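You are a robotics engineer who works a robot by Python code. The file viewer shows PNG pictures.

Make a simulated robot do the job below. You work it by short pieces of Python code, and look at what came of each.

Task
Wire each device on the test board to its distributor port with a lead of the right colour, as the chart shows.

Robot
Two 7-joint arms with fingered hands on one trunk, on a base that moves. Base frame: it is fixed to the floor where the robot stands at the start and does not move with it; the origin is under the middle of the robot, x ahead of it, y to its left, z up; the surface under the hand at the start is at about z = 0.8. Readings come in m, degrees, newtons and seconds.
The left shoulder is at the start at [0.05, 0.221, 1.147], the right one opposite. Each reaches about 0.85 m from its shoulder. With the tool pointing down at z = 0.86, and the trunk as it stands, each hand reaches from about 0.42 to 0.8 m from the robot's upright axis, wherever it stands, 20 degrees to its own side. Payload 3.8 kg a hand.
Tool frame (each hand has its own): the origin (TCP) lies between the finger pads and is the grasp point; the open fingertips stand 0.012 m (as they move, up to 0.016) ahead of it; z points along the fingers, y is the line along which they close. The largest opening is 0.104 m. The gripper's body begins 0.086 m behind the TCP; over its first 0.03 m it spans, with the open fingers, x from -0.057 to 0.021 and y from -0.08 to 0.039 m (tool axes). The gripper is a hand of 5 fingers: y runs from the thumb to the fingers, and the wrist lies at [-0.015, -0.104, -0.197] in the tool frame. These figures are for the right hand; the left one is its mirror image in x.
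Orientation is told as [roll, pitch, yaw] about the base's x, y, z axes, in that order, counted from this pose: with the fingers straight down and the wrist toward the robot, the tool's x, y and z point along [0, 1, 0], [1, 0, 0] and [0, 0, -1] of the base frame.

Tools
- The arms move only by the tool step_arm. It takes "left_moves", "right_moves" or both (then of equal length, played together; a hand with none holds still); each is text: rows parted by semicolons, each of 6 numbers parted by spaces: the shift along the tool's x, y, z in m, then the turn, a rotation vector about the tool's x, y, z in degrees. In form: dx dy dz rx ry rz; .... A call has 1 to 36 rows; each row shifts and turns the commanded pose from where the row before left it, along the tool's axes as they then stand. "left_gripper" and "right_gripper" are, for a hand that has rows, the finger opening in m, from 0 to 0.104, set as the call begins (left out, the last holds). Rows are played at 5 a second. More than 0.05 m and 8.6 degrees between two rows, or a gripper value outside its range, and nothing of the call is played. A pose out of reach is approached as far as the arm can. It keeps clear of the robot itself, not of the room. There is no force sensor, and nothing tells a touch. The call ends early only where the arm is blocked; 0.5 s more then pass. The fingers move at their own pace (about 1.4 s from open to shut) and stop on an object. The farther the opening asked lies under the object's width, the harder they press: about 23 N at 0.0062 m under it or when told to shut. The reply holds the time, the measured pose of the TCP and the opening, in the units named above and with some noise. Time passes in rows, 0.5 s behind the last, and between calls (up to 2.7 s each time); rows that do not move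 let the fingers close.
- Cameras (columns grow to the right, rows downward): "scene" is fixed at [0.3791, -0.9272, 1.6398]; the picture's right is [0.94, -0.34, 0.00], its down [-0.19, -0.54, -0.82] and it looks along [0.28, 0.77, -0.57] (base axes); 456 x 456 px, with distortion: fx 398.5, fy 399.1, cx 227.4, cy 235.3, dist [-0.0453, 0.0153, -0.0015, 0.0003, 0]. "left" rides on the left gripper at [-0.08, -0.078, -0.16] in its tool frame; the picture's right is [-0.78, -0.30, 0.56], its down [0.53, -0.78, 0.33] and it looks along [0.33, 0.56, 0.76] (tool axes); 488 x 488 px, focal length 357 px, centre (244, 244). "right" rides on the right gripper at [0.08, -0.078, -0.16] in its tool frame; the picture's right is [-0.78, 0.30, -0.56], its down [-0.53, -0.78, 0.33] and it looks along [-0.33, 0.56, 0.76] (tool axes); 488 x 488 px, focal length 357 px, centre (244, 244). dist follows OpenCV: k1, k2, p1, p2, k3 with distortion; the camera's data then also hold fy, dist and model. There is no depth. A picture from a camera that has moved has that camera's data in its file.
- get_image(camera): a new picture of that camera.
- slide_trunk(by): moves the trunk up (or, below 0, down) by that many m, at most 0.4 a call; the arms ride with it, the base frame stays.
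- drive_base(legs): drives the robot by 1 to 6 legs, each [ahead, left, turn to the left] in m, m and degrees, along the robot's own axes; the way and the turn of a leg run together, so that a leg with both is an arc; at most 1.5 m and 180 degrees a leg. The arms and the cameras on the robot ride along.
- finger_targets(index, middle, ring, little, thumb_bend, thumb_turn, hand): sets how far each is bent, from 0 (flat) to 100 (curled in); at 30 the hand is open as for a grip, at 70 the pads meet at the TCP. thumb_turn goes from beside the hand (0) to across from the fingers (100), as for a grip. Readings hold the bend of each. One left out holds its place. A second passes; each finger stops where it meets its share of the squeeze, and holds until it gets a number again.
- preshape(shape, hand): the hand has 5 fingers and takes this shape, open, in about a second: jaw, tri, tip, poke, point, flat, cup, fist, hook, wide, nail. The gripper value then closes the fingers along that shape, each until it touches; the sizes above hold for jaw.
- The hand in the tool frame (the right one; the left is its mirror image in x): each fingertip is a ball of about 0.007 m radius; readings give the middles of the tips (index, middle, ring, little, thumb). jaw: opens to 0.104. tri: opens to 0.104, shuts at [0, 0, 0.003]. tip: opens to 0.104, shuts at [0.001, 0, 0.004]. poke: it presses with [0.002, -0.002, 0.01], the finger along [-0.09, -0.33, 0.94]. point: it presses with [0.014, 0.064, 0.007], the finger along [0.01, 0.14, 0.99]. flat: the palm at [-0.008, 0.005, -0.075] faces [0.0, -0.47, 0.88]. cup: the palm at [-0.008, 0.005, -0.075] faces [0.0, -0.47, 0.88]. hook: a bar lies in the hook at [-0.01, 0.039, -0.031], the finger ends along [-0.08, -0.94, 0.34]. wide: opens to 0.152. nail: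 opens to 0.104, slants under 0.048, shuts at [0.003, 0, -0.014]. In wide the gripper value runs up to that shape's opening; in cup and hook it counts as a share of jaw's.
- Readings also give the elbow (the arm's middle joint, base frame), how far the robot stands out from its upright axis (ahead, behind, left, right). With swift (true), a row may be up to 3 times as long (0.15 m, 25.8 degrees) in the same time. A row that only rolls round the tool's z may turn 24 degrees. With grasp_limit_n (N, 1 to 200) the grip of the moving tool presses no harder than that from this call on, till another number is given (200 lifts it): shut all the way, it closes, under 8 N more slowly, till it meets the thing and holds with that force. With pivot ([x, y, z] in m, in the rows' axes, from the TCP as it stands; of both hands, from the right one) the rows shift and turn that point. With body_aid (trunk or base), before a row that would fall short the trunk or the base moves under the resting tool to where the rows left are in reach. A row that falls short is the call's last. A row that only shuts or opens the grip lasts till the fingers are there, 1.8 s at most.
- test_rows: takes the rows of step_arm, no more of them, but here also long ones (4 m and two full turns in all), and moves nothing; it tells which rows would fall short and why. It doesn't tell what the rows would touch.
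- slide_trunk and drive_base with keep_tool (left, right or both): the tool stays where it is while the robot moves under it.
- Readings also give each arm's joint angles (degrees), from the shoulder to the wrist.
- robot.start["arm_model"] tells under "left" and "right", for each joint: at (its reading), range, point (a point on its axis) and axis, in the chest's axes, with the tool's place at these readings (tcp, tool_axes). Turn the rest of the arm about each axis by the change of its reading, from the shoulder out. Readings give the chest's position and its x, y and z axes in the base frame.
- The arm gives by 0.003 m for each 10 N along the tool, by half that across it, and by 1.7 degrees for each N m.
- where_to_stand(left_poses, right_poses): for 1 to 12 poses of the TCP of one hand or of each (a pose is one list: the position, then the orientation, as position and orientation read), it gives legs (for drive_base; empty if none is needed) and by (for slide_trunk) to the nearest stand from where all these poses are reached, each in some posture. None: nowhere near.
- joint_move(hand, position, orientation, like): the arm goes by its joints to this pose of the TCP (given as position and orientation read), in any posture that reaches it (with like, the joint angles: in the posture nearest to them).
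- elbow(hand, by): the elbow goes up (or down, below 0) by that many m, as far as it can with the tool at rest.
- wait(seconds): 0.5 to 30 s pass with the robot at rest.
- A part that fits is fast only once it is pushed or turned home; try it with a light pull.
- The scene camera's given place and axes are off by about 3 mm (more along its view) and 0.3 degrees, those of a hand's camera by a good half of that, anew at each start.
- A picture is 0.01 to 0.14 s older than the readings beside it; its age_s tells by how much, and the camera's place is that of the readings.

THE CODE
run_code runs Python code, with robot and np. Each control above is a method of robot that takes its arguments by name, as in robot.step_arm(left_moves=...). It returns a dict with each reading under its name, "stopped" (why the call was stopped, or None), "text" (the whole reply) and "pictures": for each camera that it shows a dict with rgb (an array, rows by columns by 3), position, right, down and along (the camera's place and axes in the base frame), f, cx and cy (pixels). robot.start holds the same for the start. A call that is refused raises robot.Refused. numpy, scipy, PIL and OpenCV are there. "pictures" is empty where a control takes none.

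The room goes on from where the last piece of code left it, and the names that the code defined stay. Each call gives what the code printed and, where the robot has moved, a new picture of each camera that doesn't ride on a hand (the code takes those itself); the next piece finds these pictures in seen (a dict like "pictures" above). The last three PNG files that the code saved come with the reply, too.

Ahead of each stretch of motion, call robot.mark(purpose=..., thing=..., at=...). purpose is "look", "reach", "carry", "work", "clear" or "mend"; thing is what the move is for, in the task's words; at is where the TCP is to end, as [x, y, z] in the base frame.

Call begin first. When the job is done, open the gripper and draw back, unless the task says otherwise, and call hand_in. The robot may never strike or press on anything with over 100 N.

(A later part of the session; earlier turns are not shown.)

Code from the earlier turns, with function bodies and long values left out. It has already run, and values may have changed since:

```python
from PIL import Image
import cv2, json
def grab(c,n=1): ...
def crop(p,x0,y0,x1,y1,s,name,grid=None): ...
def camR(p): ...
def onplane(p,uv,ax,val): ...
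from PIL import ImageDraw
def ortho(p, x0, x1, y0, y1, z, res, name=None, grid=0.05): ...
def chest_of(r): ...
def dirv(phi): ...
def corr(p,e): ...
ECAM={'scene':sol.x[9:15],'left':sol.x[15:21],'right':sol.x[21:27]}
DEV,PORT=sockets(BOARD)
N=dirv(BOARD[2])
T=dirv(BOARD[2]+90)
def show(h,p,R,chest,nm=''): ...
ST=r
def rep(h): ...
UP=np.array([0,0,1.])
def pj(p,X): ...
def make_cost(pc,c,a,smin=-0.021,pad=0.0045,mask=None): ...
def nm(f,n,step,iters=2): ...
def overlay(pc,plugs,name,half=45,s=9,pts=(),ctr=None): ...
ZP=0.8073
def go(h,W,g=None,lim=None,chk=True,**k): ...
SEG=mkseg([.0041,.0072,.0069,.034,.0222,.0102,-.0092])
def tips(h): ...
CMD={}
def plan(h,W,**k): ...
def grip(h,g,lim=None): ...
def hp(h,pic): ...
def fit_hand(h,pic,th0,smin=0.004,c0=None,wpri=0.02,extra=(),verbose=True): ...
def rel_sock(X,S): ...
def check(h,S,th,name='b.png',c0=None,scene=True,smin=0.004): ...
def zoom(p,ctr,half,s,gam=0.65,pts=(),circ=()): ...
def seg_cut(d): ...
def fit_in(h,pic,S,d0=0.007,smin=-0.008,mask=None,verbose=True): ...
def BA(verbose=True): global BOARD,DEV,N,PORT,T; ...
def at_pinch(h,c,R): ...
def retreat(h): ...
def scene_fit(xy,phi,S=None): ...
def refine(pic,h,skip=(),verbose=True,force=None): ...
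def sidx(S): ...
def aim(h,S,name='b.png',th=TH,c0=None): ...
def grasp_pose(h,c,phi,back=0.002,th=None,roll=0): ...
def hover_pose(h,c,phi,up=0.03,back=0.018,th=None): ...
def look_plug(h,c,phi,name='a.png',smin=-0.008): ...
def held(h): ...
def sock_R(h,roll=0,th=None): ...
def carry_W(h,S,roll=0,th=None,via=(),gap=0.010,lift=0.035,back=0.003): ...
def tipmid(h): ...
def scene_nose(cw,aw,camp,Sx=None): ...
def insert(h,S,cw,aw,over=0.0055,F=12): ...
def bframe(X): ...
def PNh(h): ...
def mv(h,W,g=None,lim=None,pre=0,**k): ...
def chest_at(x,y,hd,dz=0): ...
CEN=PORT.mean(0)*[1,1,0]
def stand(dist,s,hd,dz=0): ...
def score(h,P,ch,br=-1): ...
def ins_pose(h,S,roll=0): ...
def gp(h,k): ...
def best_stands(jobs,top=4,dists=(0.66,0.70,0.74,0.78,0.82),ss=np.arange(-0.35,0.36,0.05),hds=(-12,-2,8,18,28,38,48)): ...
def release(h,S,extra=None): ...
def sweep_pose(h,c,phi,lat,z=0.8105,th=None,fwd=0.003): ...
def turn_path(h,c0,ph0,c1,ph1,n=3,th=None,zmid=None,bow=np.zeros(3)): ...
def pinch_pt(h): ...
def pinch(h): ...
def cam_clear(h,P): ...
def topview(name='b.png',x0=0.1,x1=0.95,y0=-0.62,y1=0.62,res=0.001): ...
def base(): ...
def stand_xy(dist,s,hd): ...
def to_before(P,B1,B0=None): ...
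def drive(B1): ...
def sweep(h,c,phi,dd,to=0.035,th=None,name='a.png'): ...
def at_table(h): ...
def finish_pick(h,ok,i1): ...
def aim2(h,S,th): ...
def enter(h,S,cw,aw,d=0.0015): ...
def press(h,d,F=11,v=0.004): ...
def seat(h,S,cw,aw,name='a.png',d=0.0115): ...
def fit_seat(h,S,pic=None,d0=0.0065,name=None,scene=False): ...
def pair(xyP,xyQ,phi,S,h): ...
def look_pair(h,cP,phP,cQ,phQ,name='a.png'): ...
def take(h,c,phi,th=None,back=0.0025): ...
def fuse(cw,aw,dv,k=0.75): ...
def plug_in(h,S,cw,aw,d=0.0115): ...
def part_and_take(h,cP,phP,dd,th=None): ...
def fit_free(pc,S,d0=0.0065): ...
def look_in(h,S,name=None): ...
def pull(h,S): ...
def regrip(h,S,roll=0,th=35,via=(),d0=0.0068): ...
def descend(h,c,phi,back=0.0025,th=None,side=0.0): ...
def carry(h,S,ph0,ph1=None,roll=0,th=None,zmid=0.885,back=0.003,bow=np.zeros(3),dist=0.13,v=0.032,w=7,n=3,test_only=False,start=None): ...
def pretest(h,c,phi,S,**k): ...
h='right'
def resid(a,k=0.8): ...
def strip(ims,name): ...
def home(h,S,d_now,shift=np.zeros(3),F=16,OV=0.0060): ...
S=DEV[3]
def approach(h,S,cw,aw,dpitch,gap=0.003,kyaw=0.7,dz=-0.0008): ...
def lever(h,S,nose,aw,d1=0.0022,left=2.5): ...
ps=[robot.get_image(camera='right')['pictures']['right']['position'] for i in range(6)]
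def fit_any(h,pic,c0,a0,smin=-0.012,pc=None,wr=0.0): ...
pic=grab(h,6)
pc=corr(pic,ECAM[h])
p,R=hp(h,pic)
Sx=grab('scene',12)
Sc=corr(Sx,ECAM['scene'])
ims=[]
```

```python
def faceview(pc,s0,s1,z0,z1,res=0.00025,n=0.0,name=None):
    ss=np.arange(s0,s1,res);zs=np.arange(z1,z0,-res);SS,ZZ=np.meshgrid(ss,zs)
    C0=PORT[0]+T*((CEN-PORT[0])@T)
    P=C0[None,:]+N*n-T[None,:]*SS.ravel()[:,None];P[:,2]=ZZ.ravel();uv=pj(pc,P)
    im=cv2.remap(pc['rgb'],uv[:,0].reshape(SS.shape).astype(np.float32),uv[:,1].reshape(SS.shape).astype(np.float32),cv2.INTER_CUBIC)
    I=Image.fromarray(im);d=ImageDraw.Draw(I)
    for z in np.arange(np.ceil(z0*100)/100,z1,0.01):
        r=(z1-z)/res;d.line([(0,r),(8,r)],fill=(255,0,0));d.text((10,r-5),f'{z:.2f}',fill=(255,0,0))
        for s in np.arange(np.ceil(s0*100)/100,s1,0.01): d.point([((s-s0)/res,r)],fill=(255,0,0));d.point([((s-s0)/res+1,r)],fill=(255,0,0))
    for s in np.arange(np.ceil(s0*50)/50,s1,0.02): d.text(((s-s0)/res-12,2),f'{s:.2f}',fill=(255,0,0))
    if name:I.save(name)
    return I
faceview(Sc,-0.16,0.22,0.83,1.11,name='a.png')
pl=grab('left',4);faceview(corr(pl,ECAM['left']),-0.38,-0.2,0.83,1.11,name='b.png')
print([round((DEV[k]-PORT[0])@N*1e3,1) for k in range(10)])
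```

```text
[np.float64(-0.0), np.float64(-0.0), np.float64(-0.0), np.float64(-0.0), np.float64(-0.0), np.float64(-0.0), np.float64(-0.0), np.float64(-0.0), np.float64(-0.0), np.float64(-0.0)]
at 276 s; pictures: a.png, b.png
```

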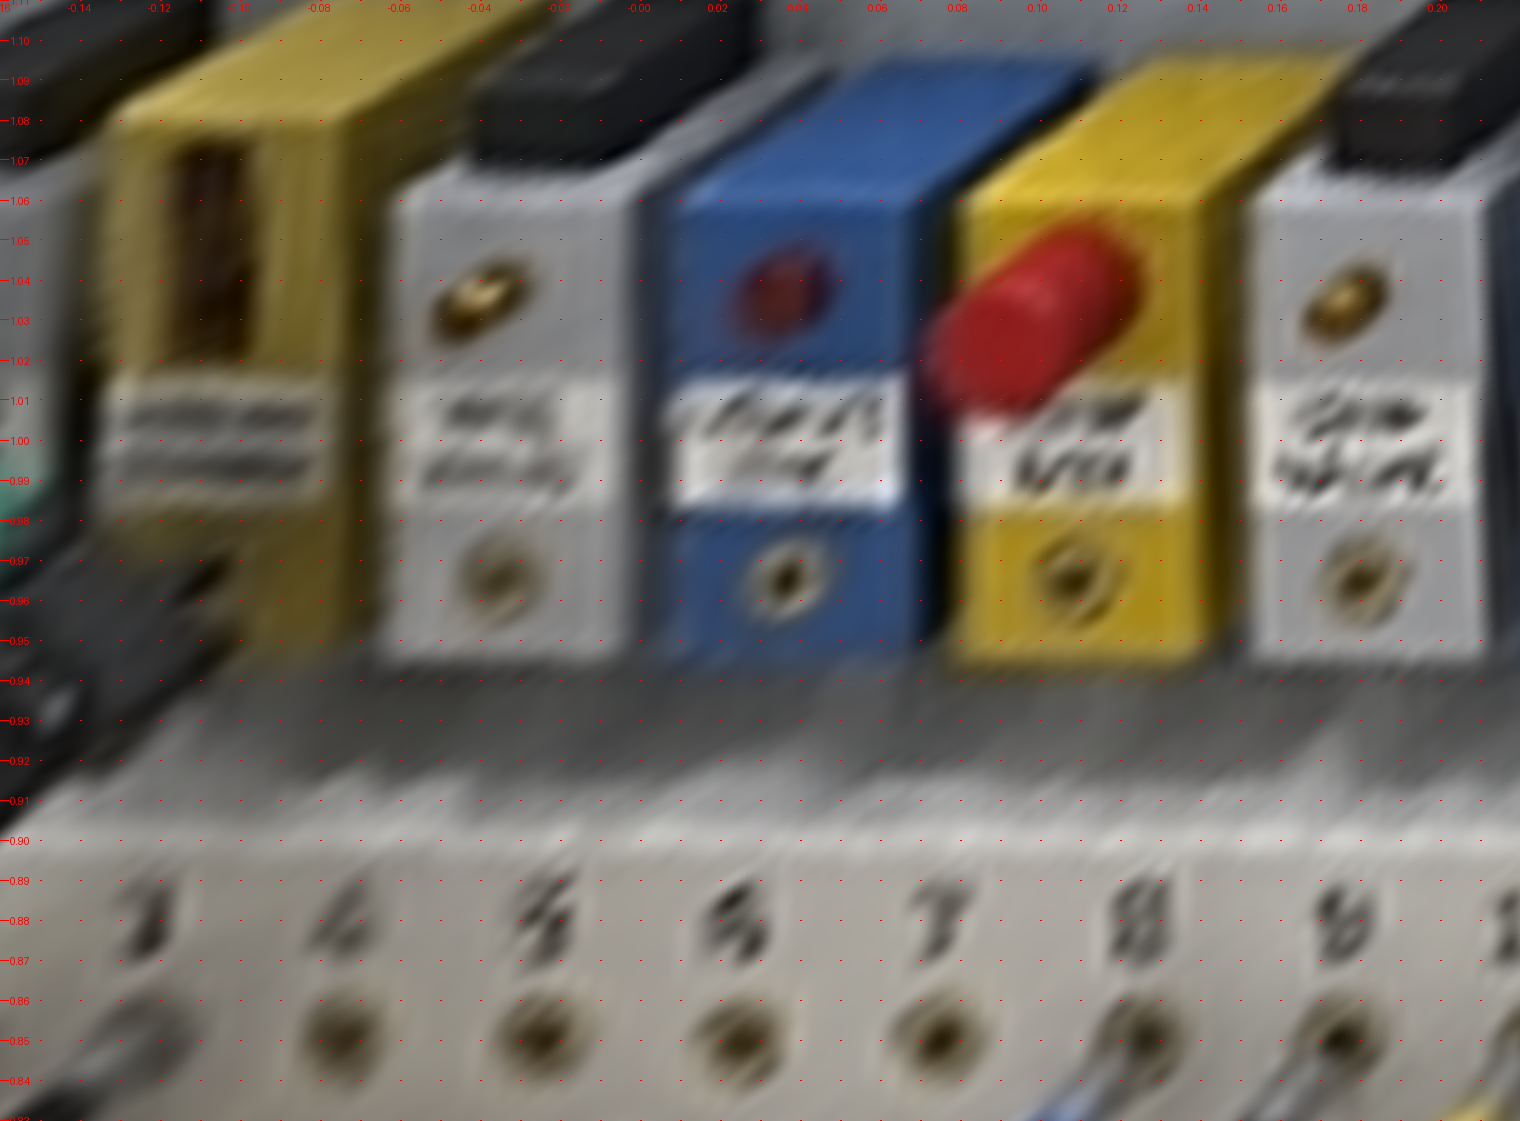

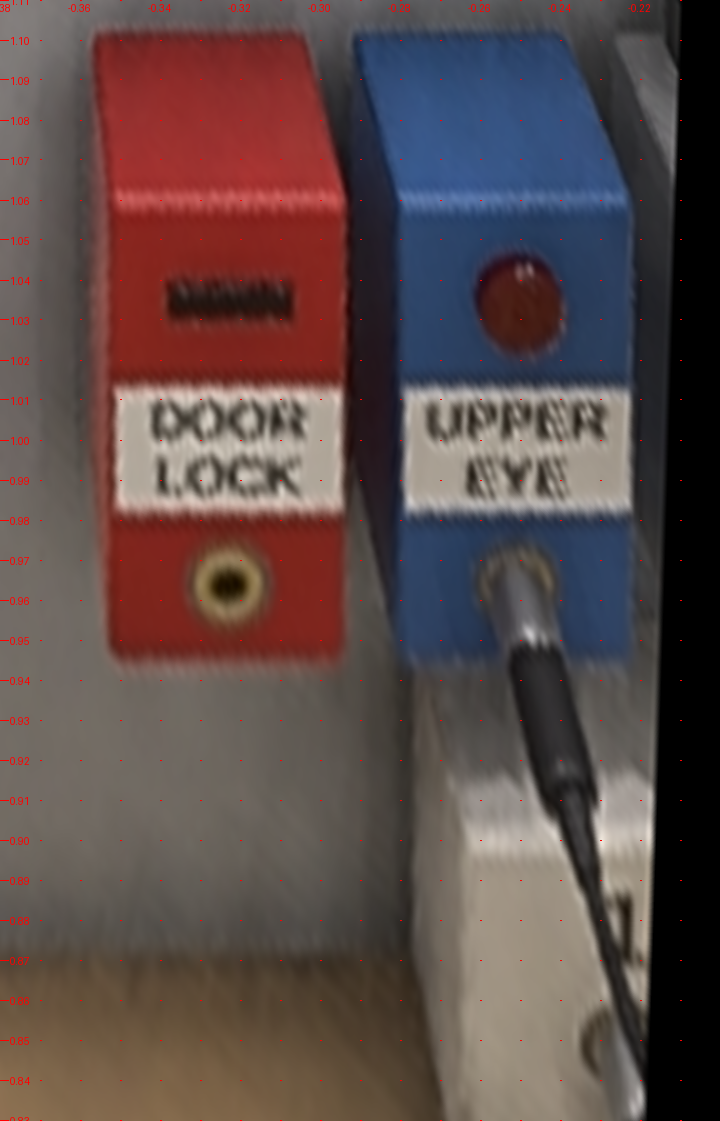

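```python
Sx=grab('scene',24)
im=Image.fromarray(np.clip(255*(Sx['avg']/255)**0.8,0,255).astype(np.uint8)).crop((135,195,205,270)).resize((70*14,75*14),Image.LANCZOS);im.save('a.png')
im=Image.fromarray(np.clip(255*(pic['avg']/255)**0.7,0,255).astype(np.uint8)).crop((110,260,400,488)).resize((290*4,228*4),Image.LANCZOS);im.save('b.png')
```

```text
at 276 s; pictures: a.png, b.png
```

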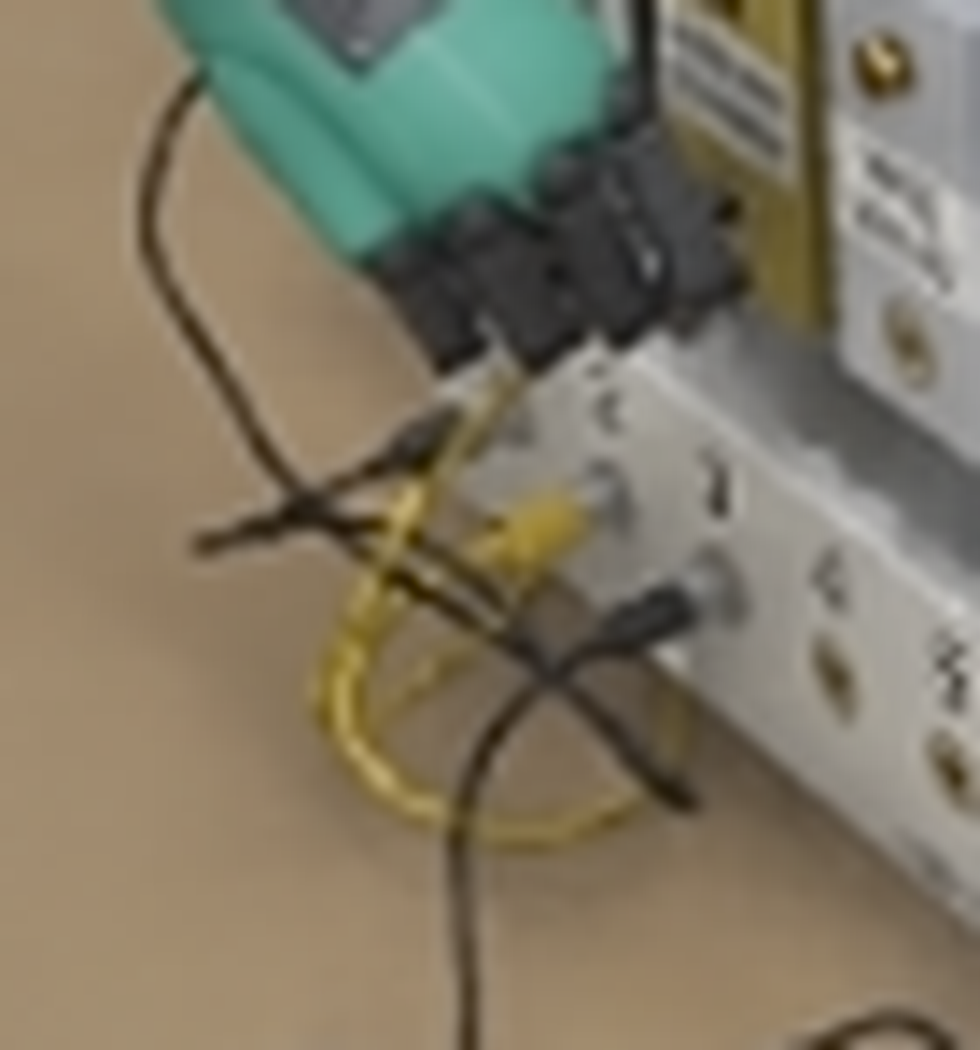

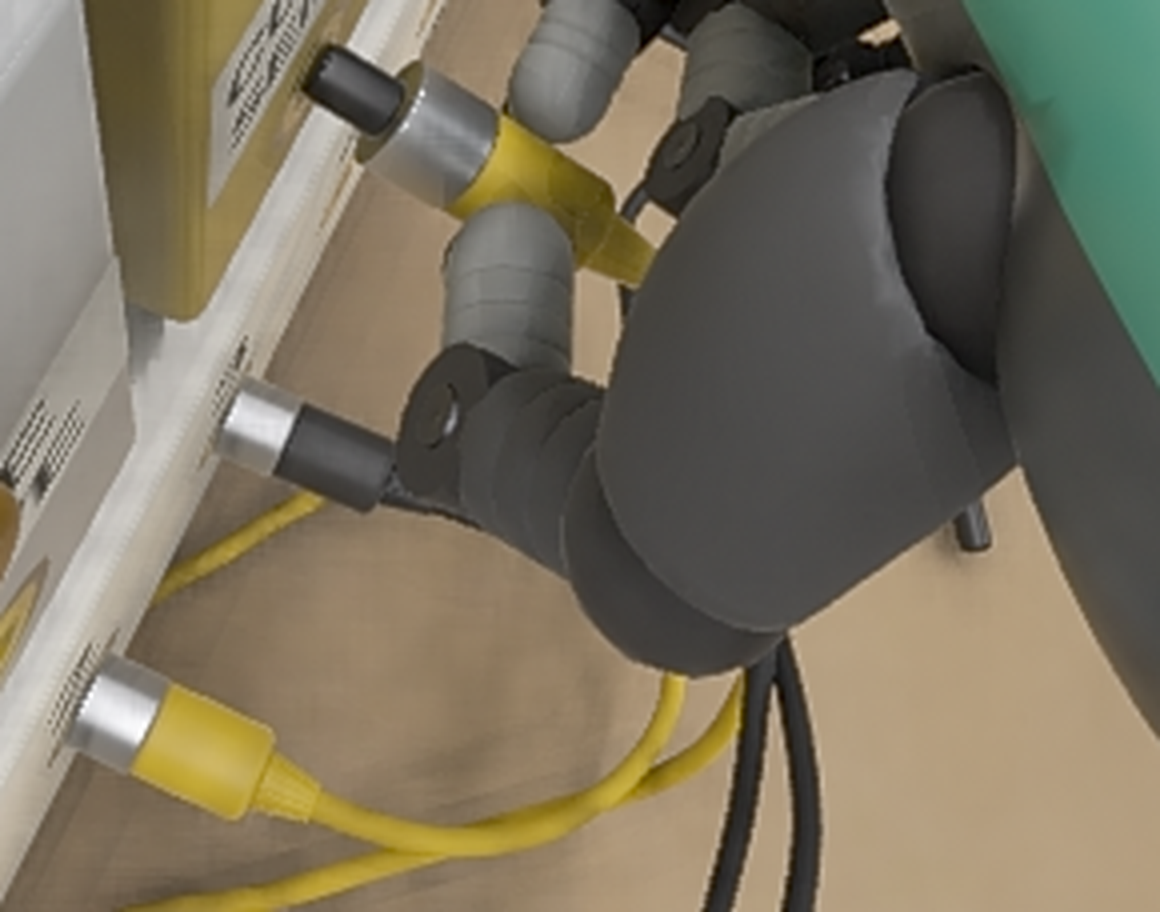

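```python
cT=S-N*0.195+T*0.035;cT[2]=ZP
G=grasp_pose(h,cT,18.4)
robot.mark(purpose='mend',thing='level the yellow plug in the pinch on the table',at=G[0].tolist())
p,R=CMD[h]
W=[(p-N*0.03-UP*0.006,R),(G[0]+N*0.035+UP*0.085,G[1]),(G[0]+UP*0.03,G[1])]
rows=plan(h,W,v=0.028,blend=0.03,ramp=2.5,vend=0.35) if False else None
go(h,W,v=0.028,blend=0.03,ramp=2.5);tips(h)
pic=grab(h,2);Image.fromarray(pic['rgb']).resize((976,976),Image.BICUBIC).save('a.png');print(held(h))
```

```text
test right 11 every row is in reach
err [-1.  -0.4 -0.1] 0.33
right p [0.4427, 0.1466, 0.8228] o [29.6, -0.1, -71.3] open 0.0081 q [74.7, 33.9, -90.8, 105.3, 33.1, -113.6, 172.4] elbow [0.3106, -0.115, 1.0437] t 278.5
right tips tool [ 0.0034  0.0102 -0.0136] [ 0.0029 -0.0138 -0.0139] base [0.4424 0.1358 0.8363] [0.4342 0.1583 0.8363] bend [74.0, 97.0, 99.0, 100.0, 50.0, 100.0] open 0.0081
True
at 279 s; pictures: scene, a.png
```

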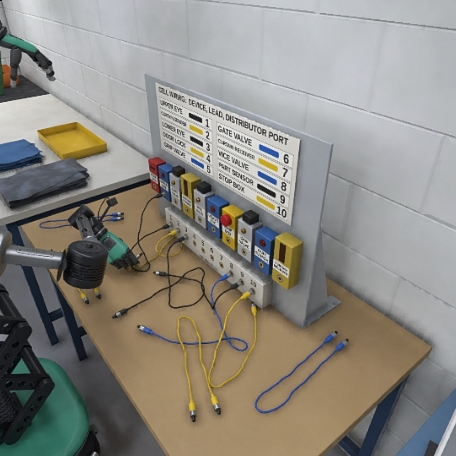

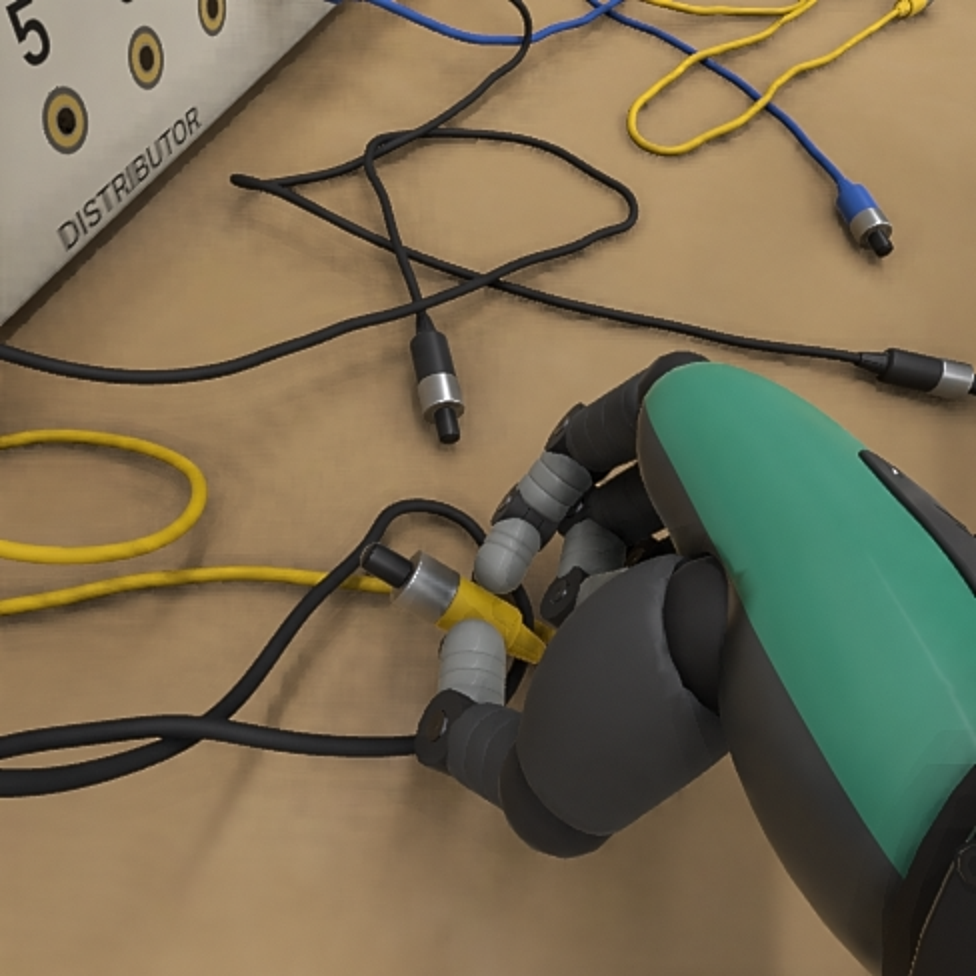

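```python
ortho(corr(pic,ECAM[h]),0.28,0.66,-0.12,0.30,0.802,0.0005,'a.png')
ch=chest_of(ST)
for xy in [(0.43,0.06),(0.41,0.07)]:
    for ph in (18,35,50): show(h,*grasp_pose(h,np.r_[xy,ZP],ph),ch,str((xy,ph)))
```

```text
((0.43, 0.06), 18) right: | br+1 psi -9..126 [  62   49  -84  116 -157  110  -11] ez 1.02 | br-1 psi -9..126 [  16   25  -32  116  -22 -111  128] ez 0.88
((0.43, 0.06), 35) right: | br+1 psi -9..120 [  6  26 -23 123 159  95 -68] ez 0.88 | br-1 psi -9..93 [  23   46  -44  123   -3 -100  134] ez 0.94
((0.43, 0.06), 50) right: | br+1 psi -9..129 [ -5  12  -8 127 160  78 -95] ez 0.86 | br-1 psi -9..111 [ 11  49 -32 127  -3 -85 120] ez 0.94
((0.41, 0.07), 18) right: | br+1 psi -9..126 [  71   47  -96  118 -150  111   -2] ez 1.05 | br-1 psi -9..126 [  12   19  -30  118  -30 -110  124] ez 0.87
((0.41, 0.07), 35) right: | br+1 psi -9..120 [  7  29 -29 125 159  99 -63] ez 0.88 | br-1 psi -9..90 [  25   46  -49  125   -4 -103  137] ez 0.94
((0.41, 0.07), 50) right: | br+1 psi -9..129 [ -5  19 -14 129 159  81 -87] ez 0.87 | br-1 psi -9..105 [ 12  50 -37 129  -4 -88 123] ez 0.95
at 279 s; pictures: a.png
```

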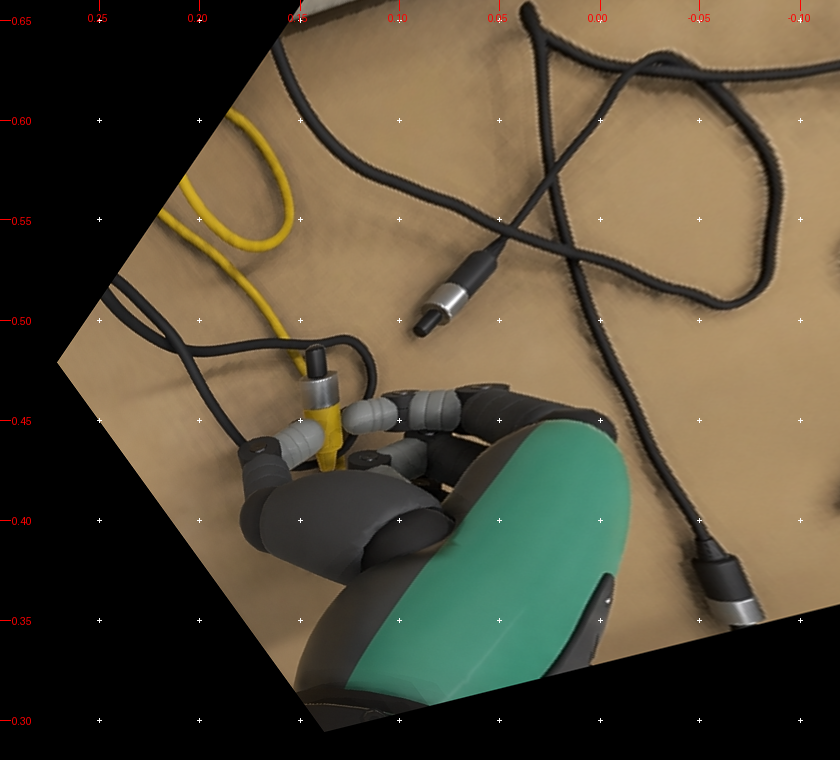

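```python
cT=np.array([0.412,0.058,ZP]);phT=32
G=grasp_pose(h,cT,phT)
robot.mark(purpose='mend',thing='level the yellow plug in the pinch on the table',at=G[0].tolist())
go(h,[(G[0]+UP*0.027,G[1])],v=0.022,blend=0.03,ramp=2);tips(h)
pic=grab(h,2);Image.fromarray(pic['rgb']).resize((976,976),Image.BICUBIC).save('a.png');print(held(h))
```

```text
test right 7 every row is in reach
err [0.  1.8 0.2] 0.28
right p [0.4146, 0.0605, 0.8201] o [29.7, 0.0, -57.8] open 0.0081 q [74.7, 57.8, -97.8, 128.3, 23.8, -102.3, 165.8] elbow [0.2806, -0.2279, 1.0725] t 280.3
right tips tool [ 0.0034  0.0102 -0.0136] [ 0.0029 -0.0138 -0.0139] base [0.4168 0.0499 0.8336] [0.4036 0.0698 0.8336] bend [74.0, 97.0, 99.0, 100.0, 50.0, 100.0] open 0.0081
True
at 280 s; pictures: scene, a.png
```

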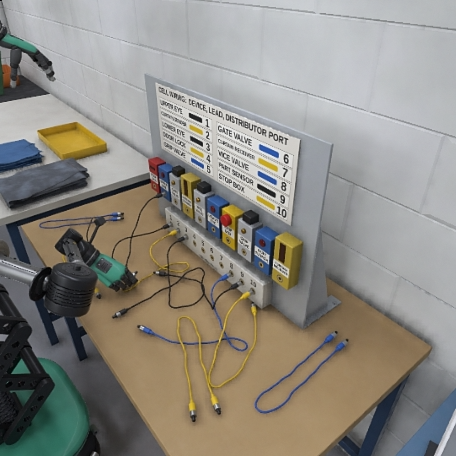

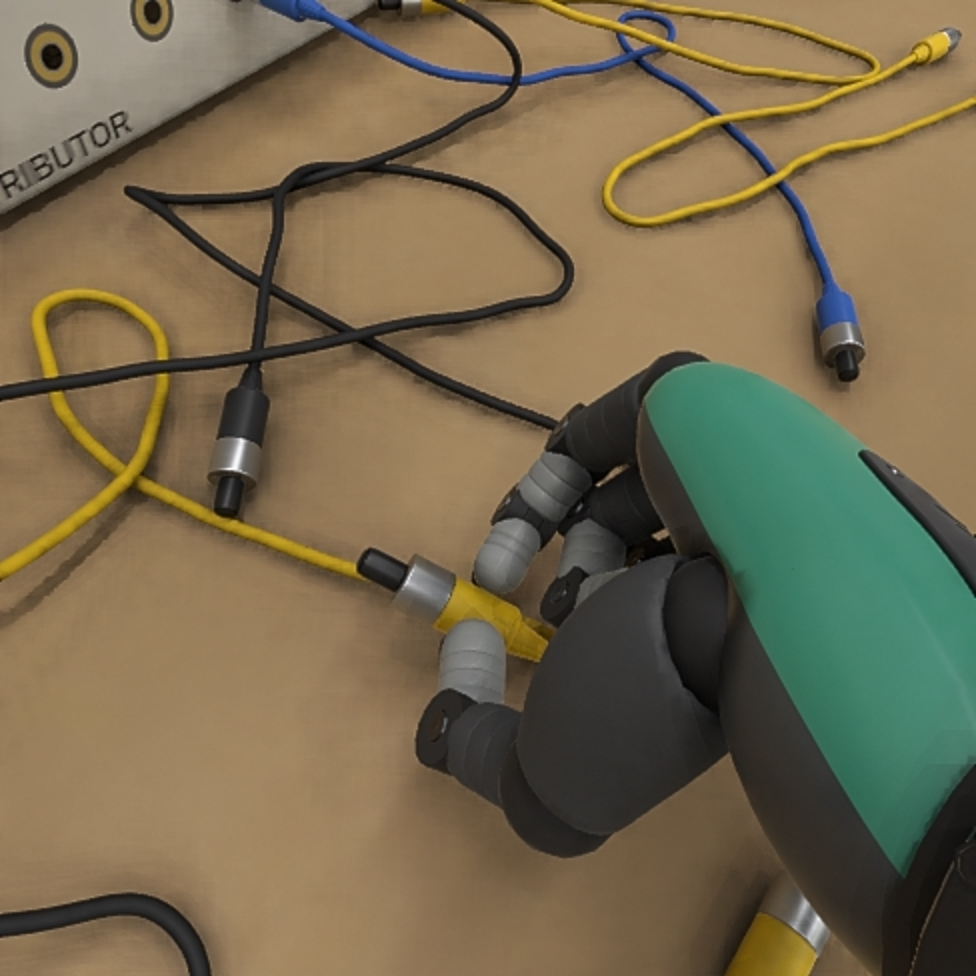

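```python
pc=corr(pic,ECAM[h])
for uv in [(130,480),(240,527),(360,572),(545,628)]:
    print(uv,onplane(pc,np.array(uv)/2,0.802) if True else '')
print(pinch_pt(h))
Sx=grab('scene',8);crop(Sx,70,220,200,320,8,'b.png')
```

```text
Traceback (most recent call last):
  File "code108", line 3, in <module>
    print(uv,onplane(pc,np.array(uv)/2,0.802) if True else '')
             ~~~~~~~^^^^^^^^^^^^^^^^^^^^^^^^^
TypeError: onplane() missing 1 required positional argument: 'val'
at 280 s; pictures: none, as the robot has not moved
```

```python
def ontab(pc,uv,z=0.802):
    d=camR(pc).T@np.array([(uv[0]-pc['cx'])/pc['f'],(uv[1]-pc['cy'])/pc['f'],1.]);return pc['position']+d*(z-pc['position'][2])/d[2]
for uv in [(130,480),(240,527),(360,572),(545,628)]:
    X=ontab(pc,np.array(uv)/2);print(uv,X,'lateral (left +)',round((X-cT)@dirv(phT+90)*1e3,1),'along',round((X-cT)@dirv(phT)*1e3,1))
Sx=grab('scene',8);crop(Sx,70,220,200,320,8,'b.png')
```

```text
(130, 480) [0.5224 0.1092 0.802 ] lateral (left +) -15.0 along 120.8
(240, 527) [0.4869 0.0911 0.802 ] lateral (left +) -11.6 along 81.1
(360, 572) [0.4518 0.0711 0.802 ] lateral (left +) -10.0 along 40.7
(545, 628) [0.4035 0.0389 0.802 ] lateral (left +) -11.7 along -17.4
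at 280 s; pictures: b.png
```

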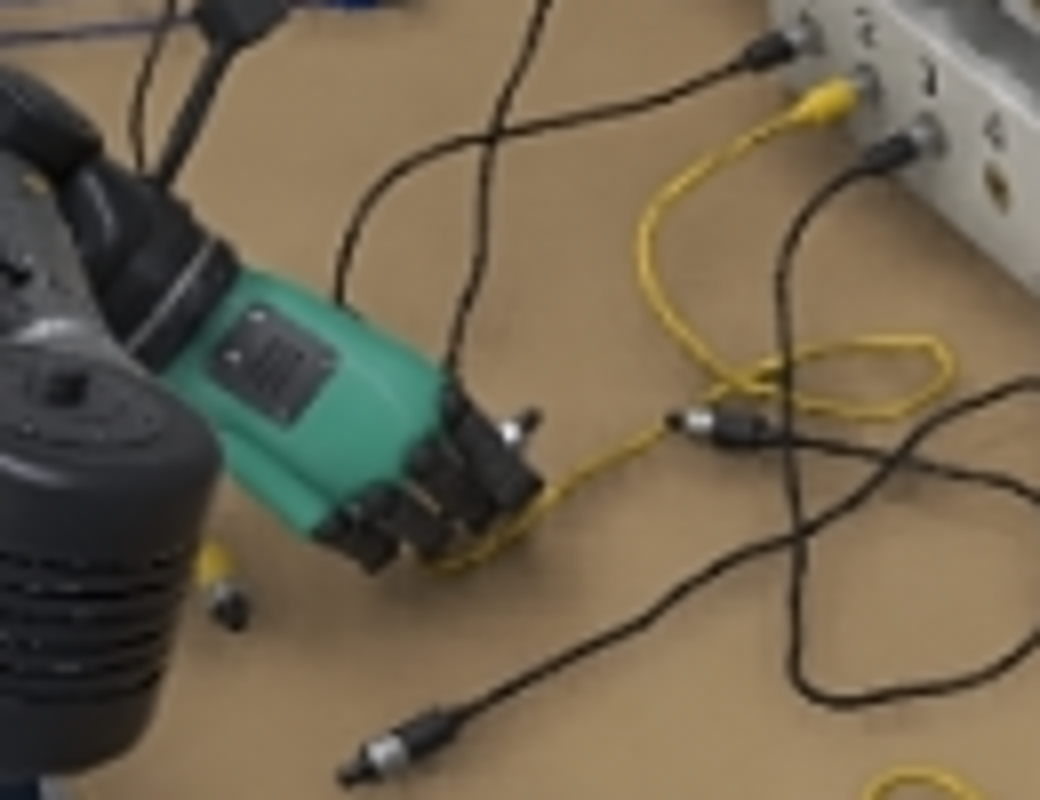

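```python
cT=cT+dirv(phT+90)*0.03+dirv(phT)*0.012
G=grasp_pose(h,cT,phT)
mv(h,[(G[0]+UP*0.018-dirv(phT+90)*0.005,G[1]),(G[0]+UP*0.006,G[1])],v=0.012,blend=0.008,ramp=1.3);tips(h)
pic=grab(h,2);Image.fromarray(pic['rgb']).crop((140,190,360,410)).resize((880,880),Image.BICUBIC).save('a.png');print(held(h))
```

```text
right tips tool [ 0.0034  0.0102 -0.0136] [ 0.0029 -0.0138 -0.0139] base [0.4123 0.08   0.8117] [0.3991 0.1001 0.8117] bend [74.0, 97.0, 99.0, 100.0, 50.0, 100.0] open 0.0085
True
at 282 s; pictures: scene, a.png
```

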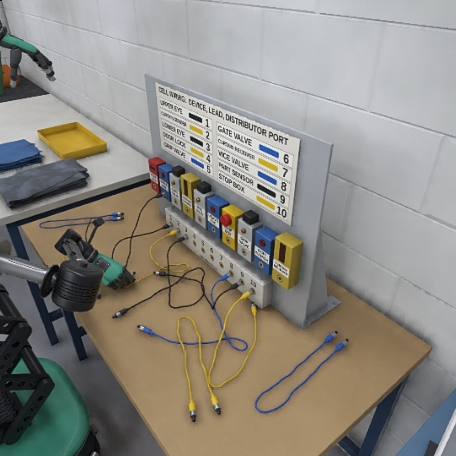

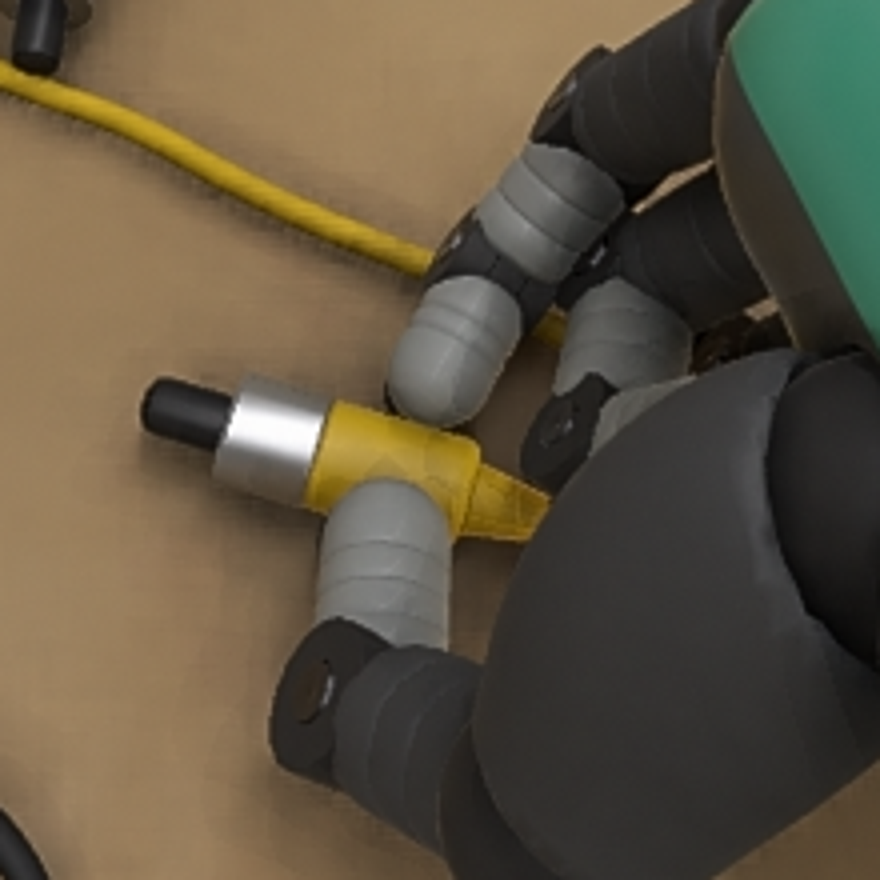

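```python
c,phi,pic=look_plug(h,cT,phT,name='b.png')
G=grasp_pose(h,c,phi,back=0.0025)
print(np.round((G[0]-CMD[h][0])*1e3,1))
mv(h,[G],g=0.018,lim=5,pre=1,v=0.003,ramp=1)
ok,i1=at_table(h)
grip(h,0.0,12);F=tips(h);print(np.linalg.norm(F[0]-F[4]))
pic=grab(h,1);p,R=hp(h,pic);i2=zoom(corr(pic,ECAM[h]),p+R@PNh(h),80,4,gam=0.8);strip([i1,i2],'a.png')
```

```text
plug [0.4076 0.0909 0.8073] 36.7 cost 13.4 moved [1.3 1.1 0. ] 4.7 cmd-hand [-0.  -1.4 -1.9]
[ 0.8 -0.4 -6. ]
right tips tool [ 0.003   0.0156 -0.0138] [ 0.0033 -0.0173 -0.015 ] base [0.4155 0.0747 0.8087] [0.3954 0.1007 0.8097] bend [72.0, 94.0, 96.0, 97.0, 50.0, 100.0] open 0.0184
pinch height 0.809
right tips tool [ 0.0042  0.0107 -0.014 ] [ 0.0026 -0.0131 -0.0161] base [0.4138 0.0793 0.8086] [0.3976 0.0969 0.8095] bend [74.0, 97.0, 98.0, 100.0, 50.0, 100.0] open 0.0096
0.023945980873624702
at 285 s; pictures: scene, b.png, a.png
```

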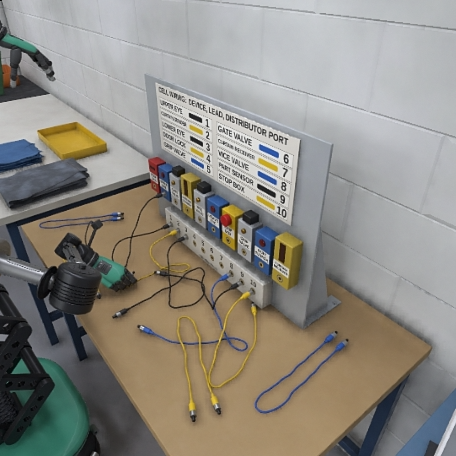

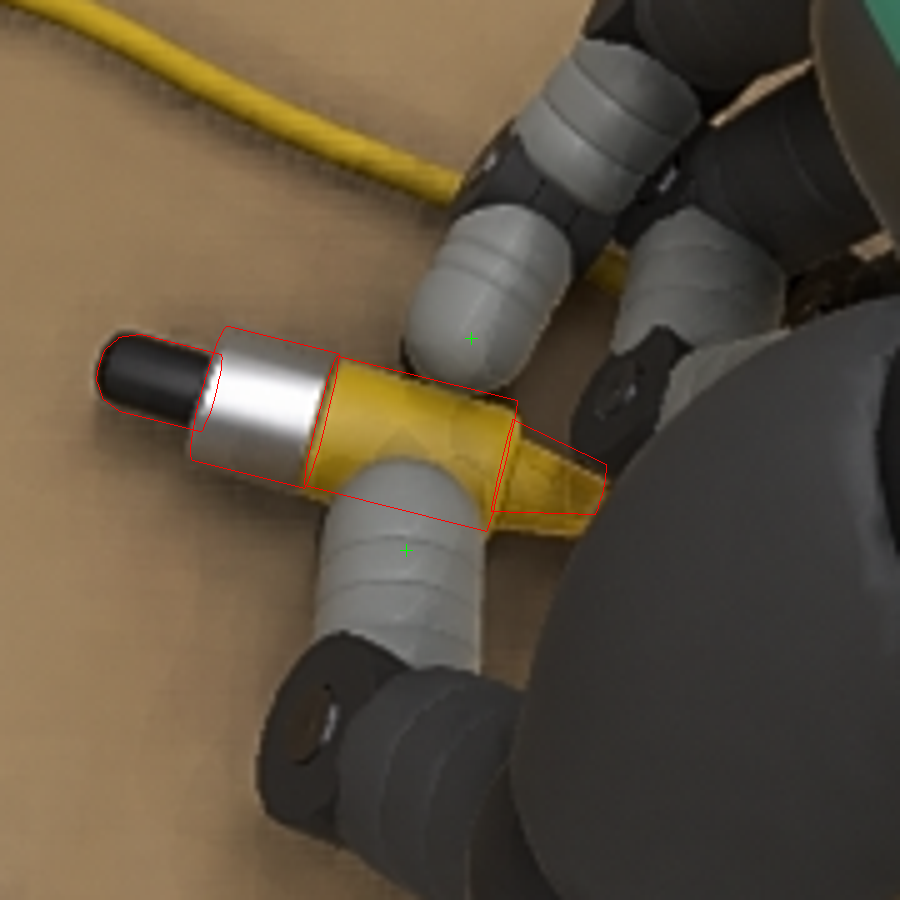

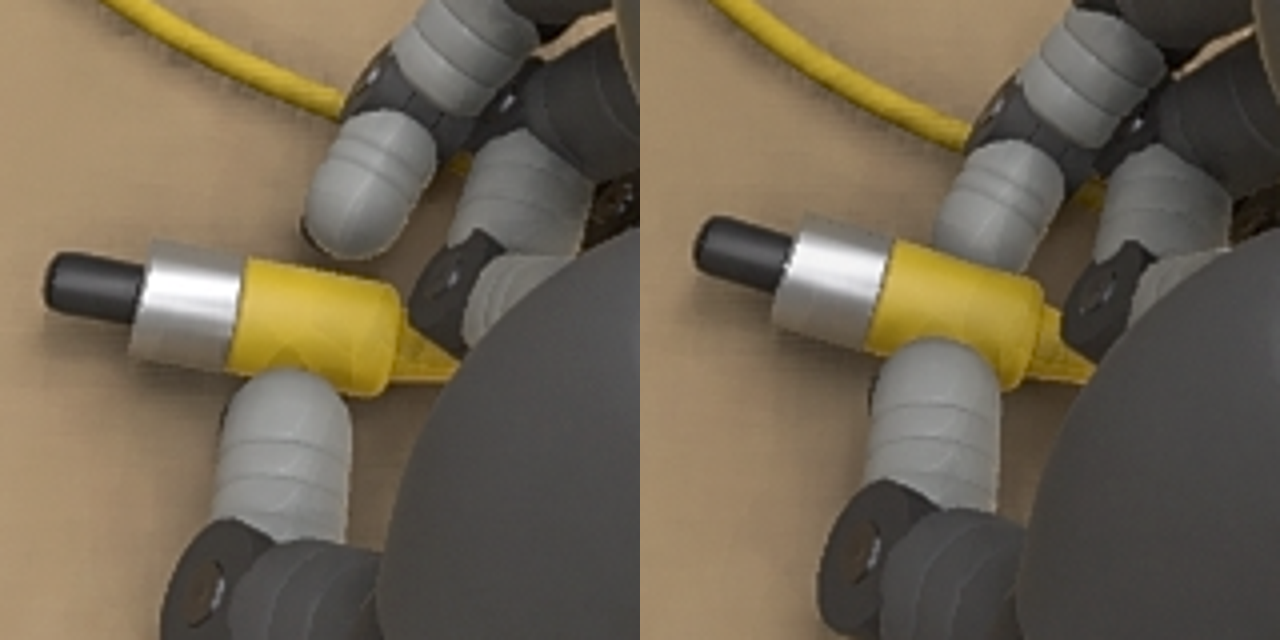

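```python
ok=carry(h,S,phi,th=30,zmid=0.90,dist=0.12,n=1)
if ok: cw,aw,pic,dv=aim2(h,S,30)
```

```text
test right 12 every row is in reach
err [-0.1  1.3 -0.5] 0.47
right p [0.5972, 0.1624, 0.9502] o [30.3, -0.1, -71.3] open 0.0086 q [90.5, 28.4, -84.4, 78.5, 38.3, -104.9, 147.8] elbow [0.329, -0.0773, 1.1148] t 288.4
right tips tool [ 0.0024  0.0114 -0.0144] [ 0.0031 -0.0132 -0.0151] base [0.5959 0.15   0.9639] [0.5883 0.1733 0.9648] bend [74.0, 100.0, 100.0, 100.0, 50.0, 100.0] open 0.0086
sockets [2, 3, 4, 13, 14] cam fix [ 0.4  0.2  0.4 -0.6 -0.5  0.3] res [[0.0, 0.0], [-0.0, 0.1], [-0.0, 0.1], [0.1, -0.2], [-0.0, -0.0]]
in hand: along,lat,up,pitch,yaw [ 1.2   1.11 -0.01 -3.04 -4.75] cost 10.39 nose tool [ 0.0341 -0.0023  0.0013]
target seen True nose rel (n,left,up) [-11.1   3.8   1.4] axis left,up [5.1 3.3] hand-cmd [ 1.1  2.1 -0.6]
scene: blob off px [0.42 0.36] -> along ray mm 1.73 J 0.3
at 292 s; pictures: scene, c.png
```

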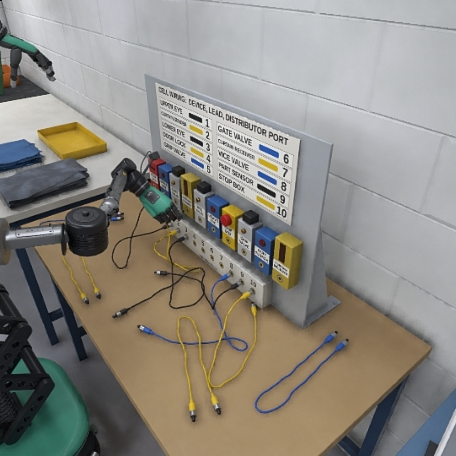

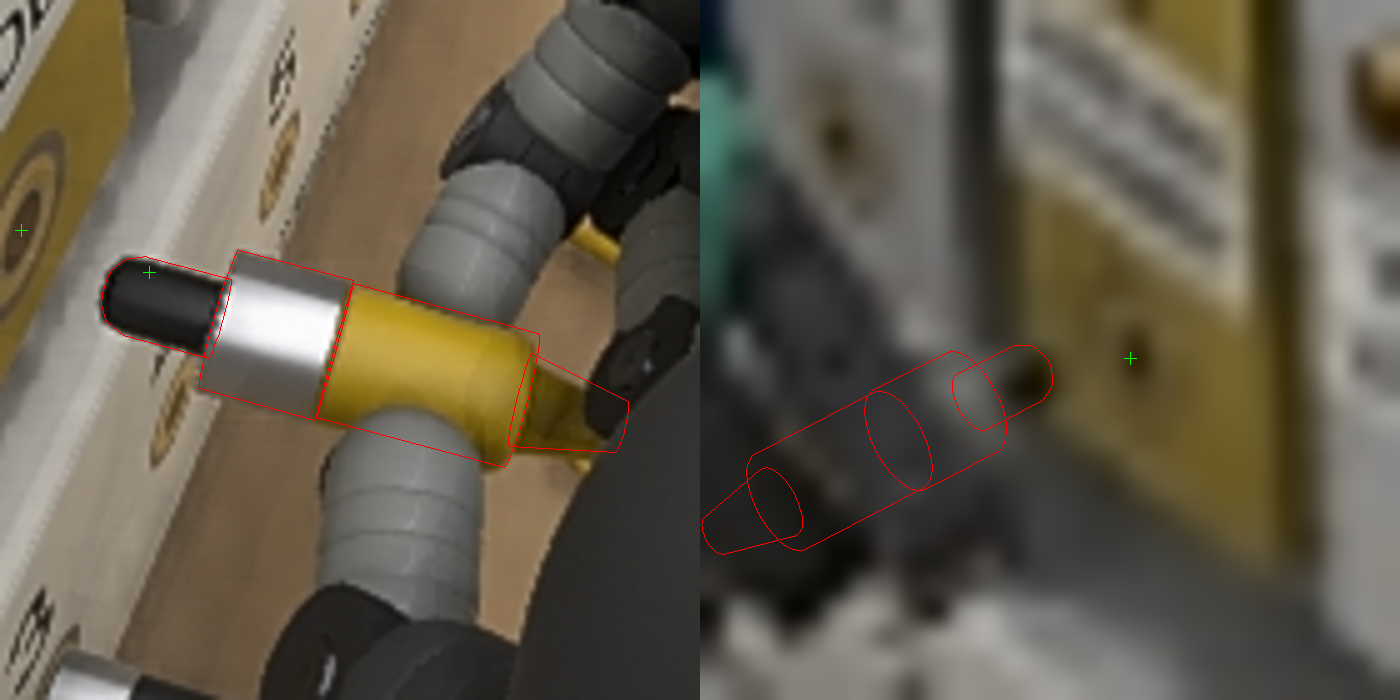

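```python
cw,aw=fuse(cw,aw,dv)
enter(h,S,cw,aw);rep(h)
im=look_in(h,S);c,a,d=fit_seat(h,S,d0=0.0015,name='b.png');strip([im],'a.png')
```

```text
turn share 0.7 camera at seat [-0.0108 -0.178   1.1379]
right p [0.6083, 0.1656, 0.9509] o [28.8, -0.1, -74.7] open 0.0086 q [90.9, 24.5, -83.8, 71.0, 38.9, -105.5, 146.7] elbow [0.3298, -0.0572, 1.1149] t 293.4
lag -0.2 tipmid [-34.7   0.7   0.1] open 0.0086 depth 1.0 yaw,pitch [2.9 4.3] lat -0.1 cost 12.8 tipmid-centre [-1.8  2.4  2.6] nsock 1
at 293 s; pictures: scene, b.png, a.png
```

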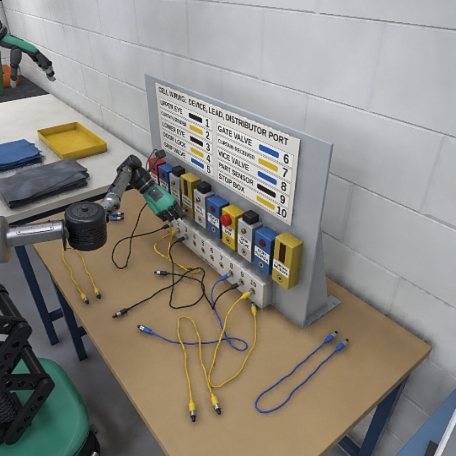

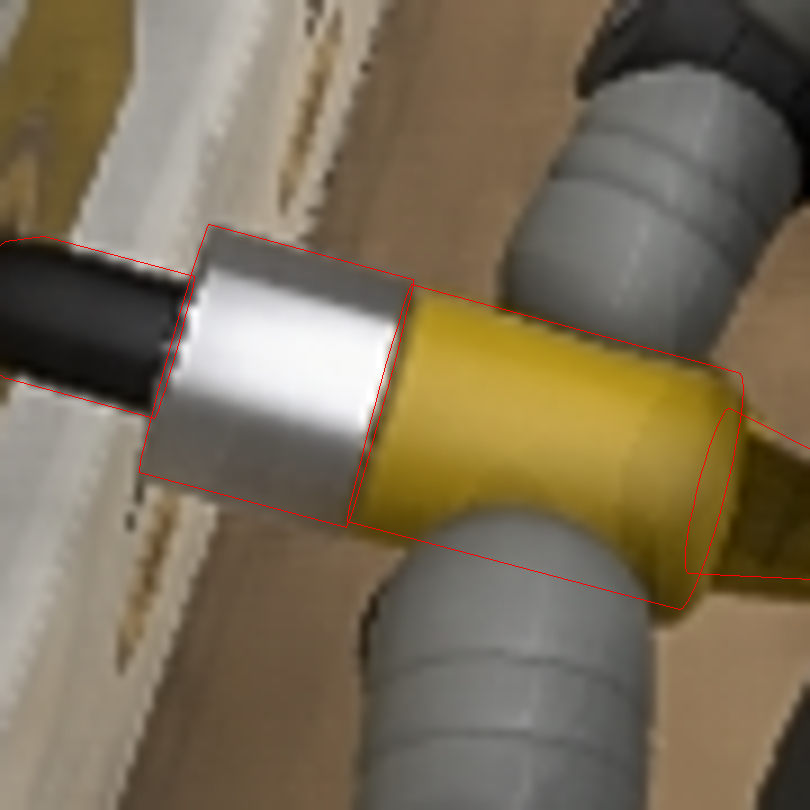

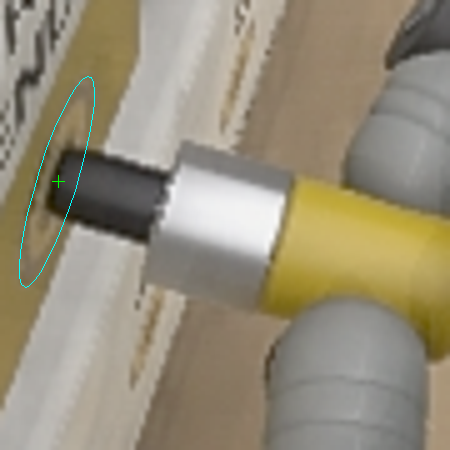

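```python
Sx=grab('scene',16);Sc=corr(Sx,ECAM['scene']);pic=grab(h,4);pc=corr(pic,ECAM[h])
i1=faceview(Sc,-0.14,-0.02,0.935,0.995,res=0.0001)
i2=zoom(pc,S,24,12,gam=0.5,pts=[S])
strip([i1,i2],'a.png')
```

```text
at 293 s; pictures: a.png
```

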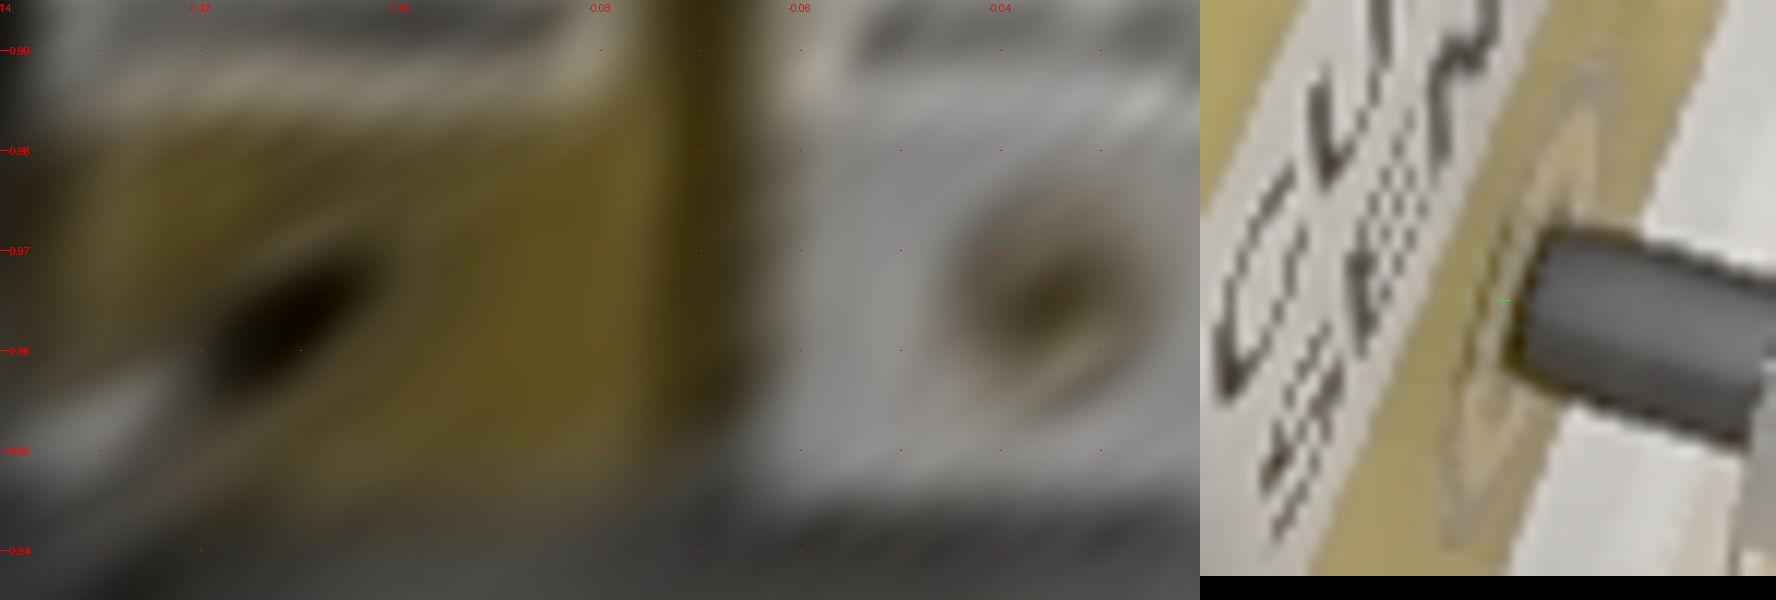

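```python
ok=home(h,S,0.001,resid(a,0.35));rep(h)
```

```text
no sockets seen
lag 3.1 tipmid [-21.1   2.6   1. ] open 0.0082 no sockets seen
depth 13.0 yaw,pitch [-1.6  4.4] lat -0.1 cost 15.7 tipmid-centre [-0.1  2.2  2.7] nsock 0
no sockets seen
lag -0.9 tipmid [-24.1   4.9   0.9] open 0.0082 no sockets seen
depth 11.5 yaw,pitch [-3.5  4.8] lat 0.1 cost 14.0 tipmid-centre [-1.7  3.4  2.7] nsock 0
HOME camera [-0.0106 -0.1811  1.1391]
right p [0.6163, 0.1694, 0.9527] o [28.9, -0.1, -74.7] open 0.0082 q [91.0, 22.7, -83.3, 67.5, 38.2, -104.4, 145.3] elbow [0.3289, -0.0457, 1.1158] t 297.3
at 297 s; pictures: scene, a.png
```

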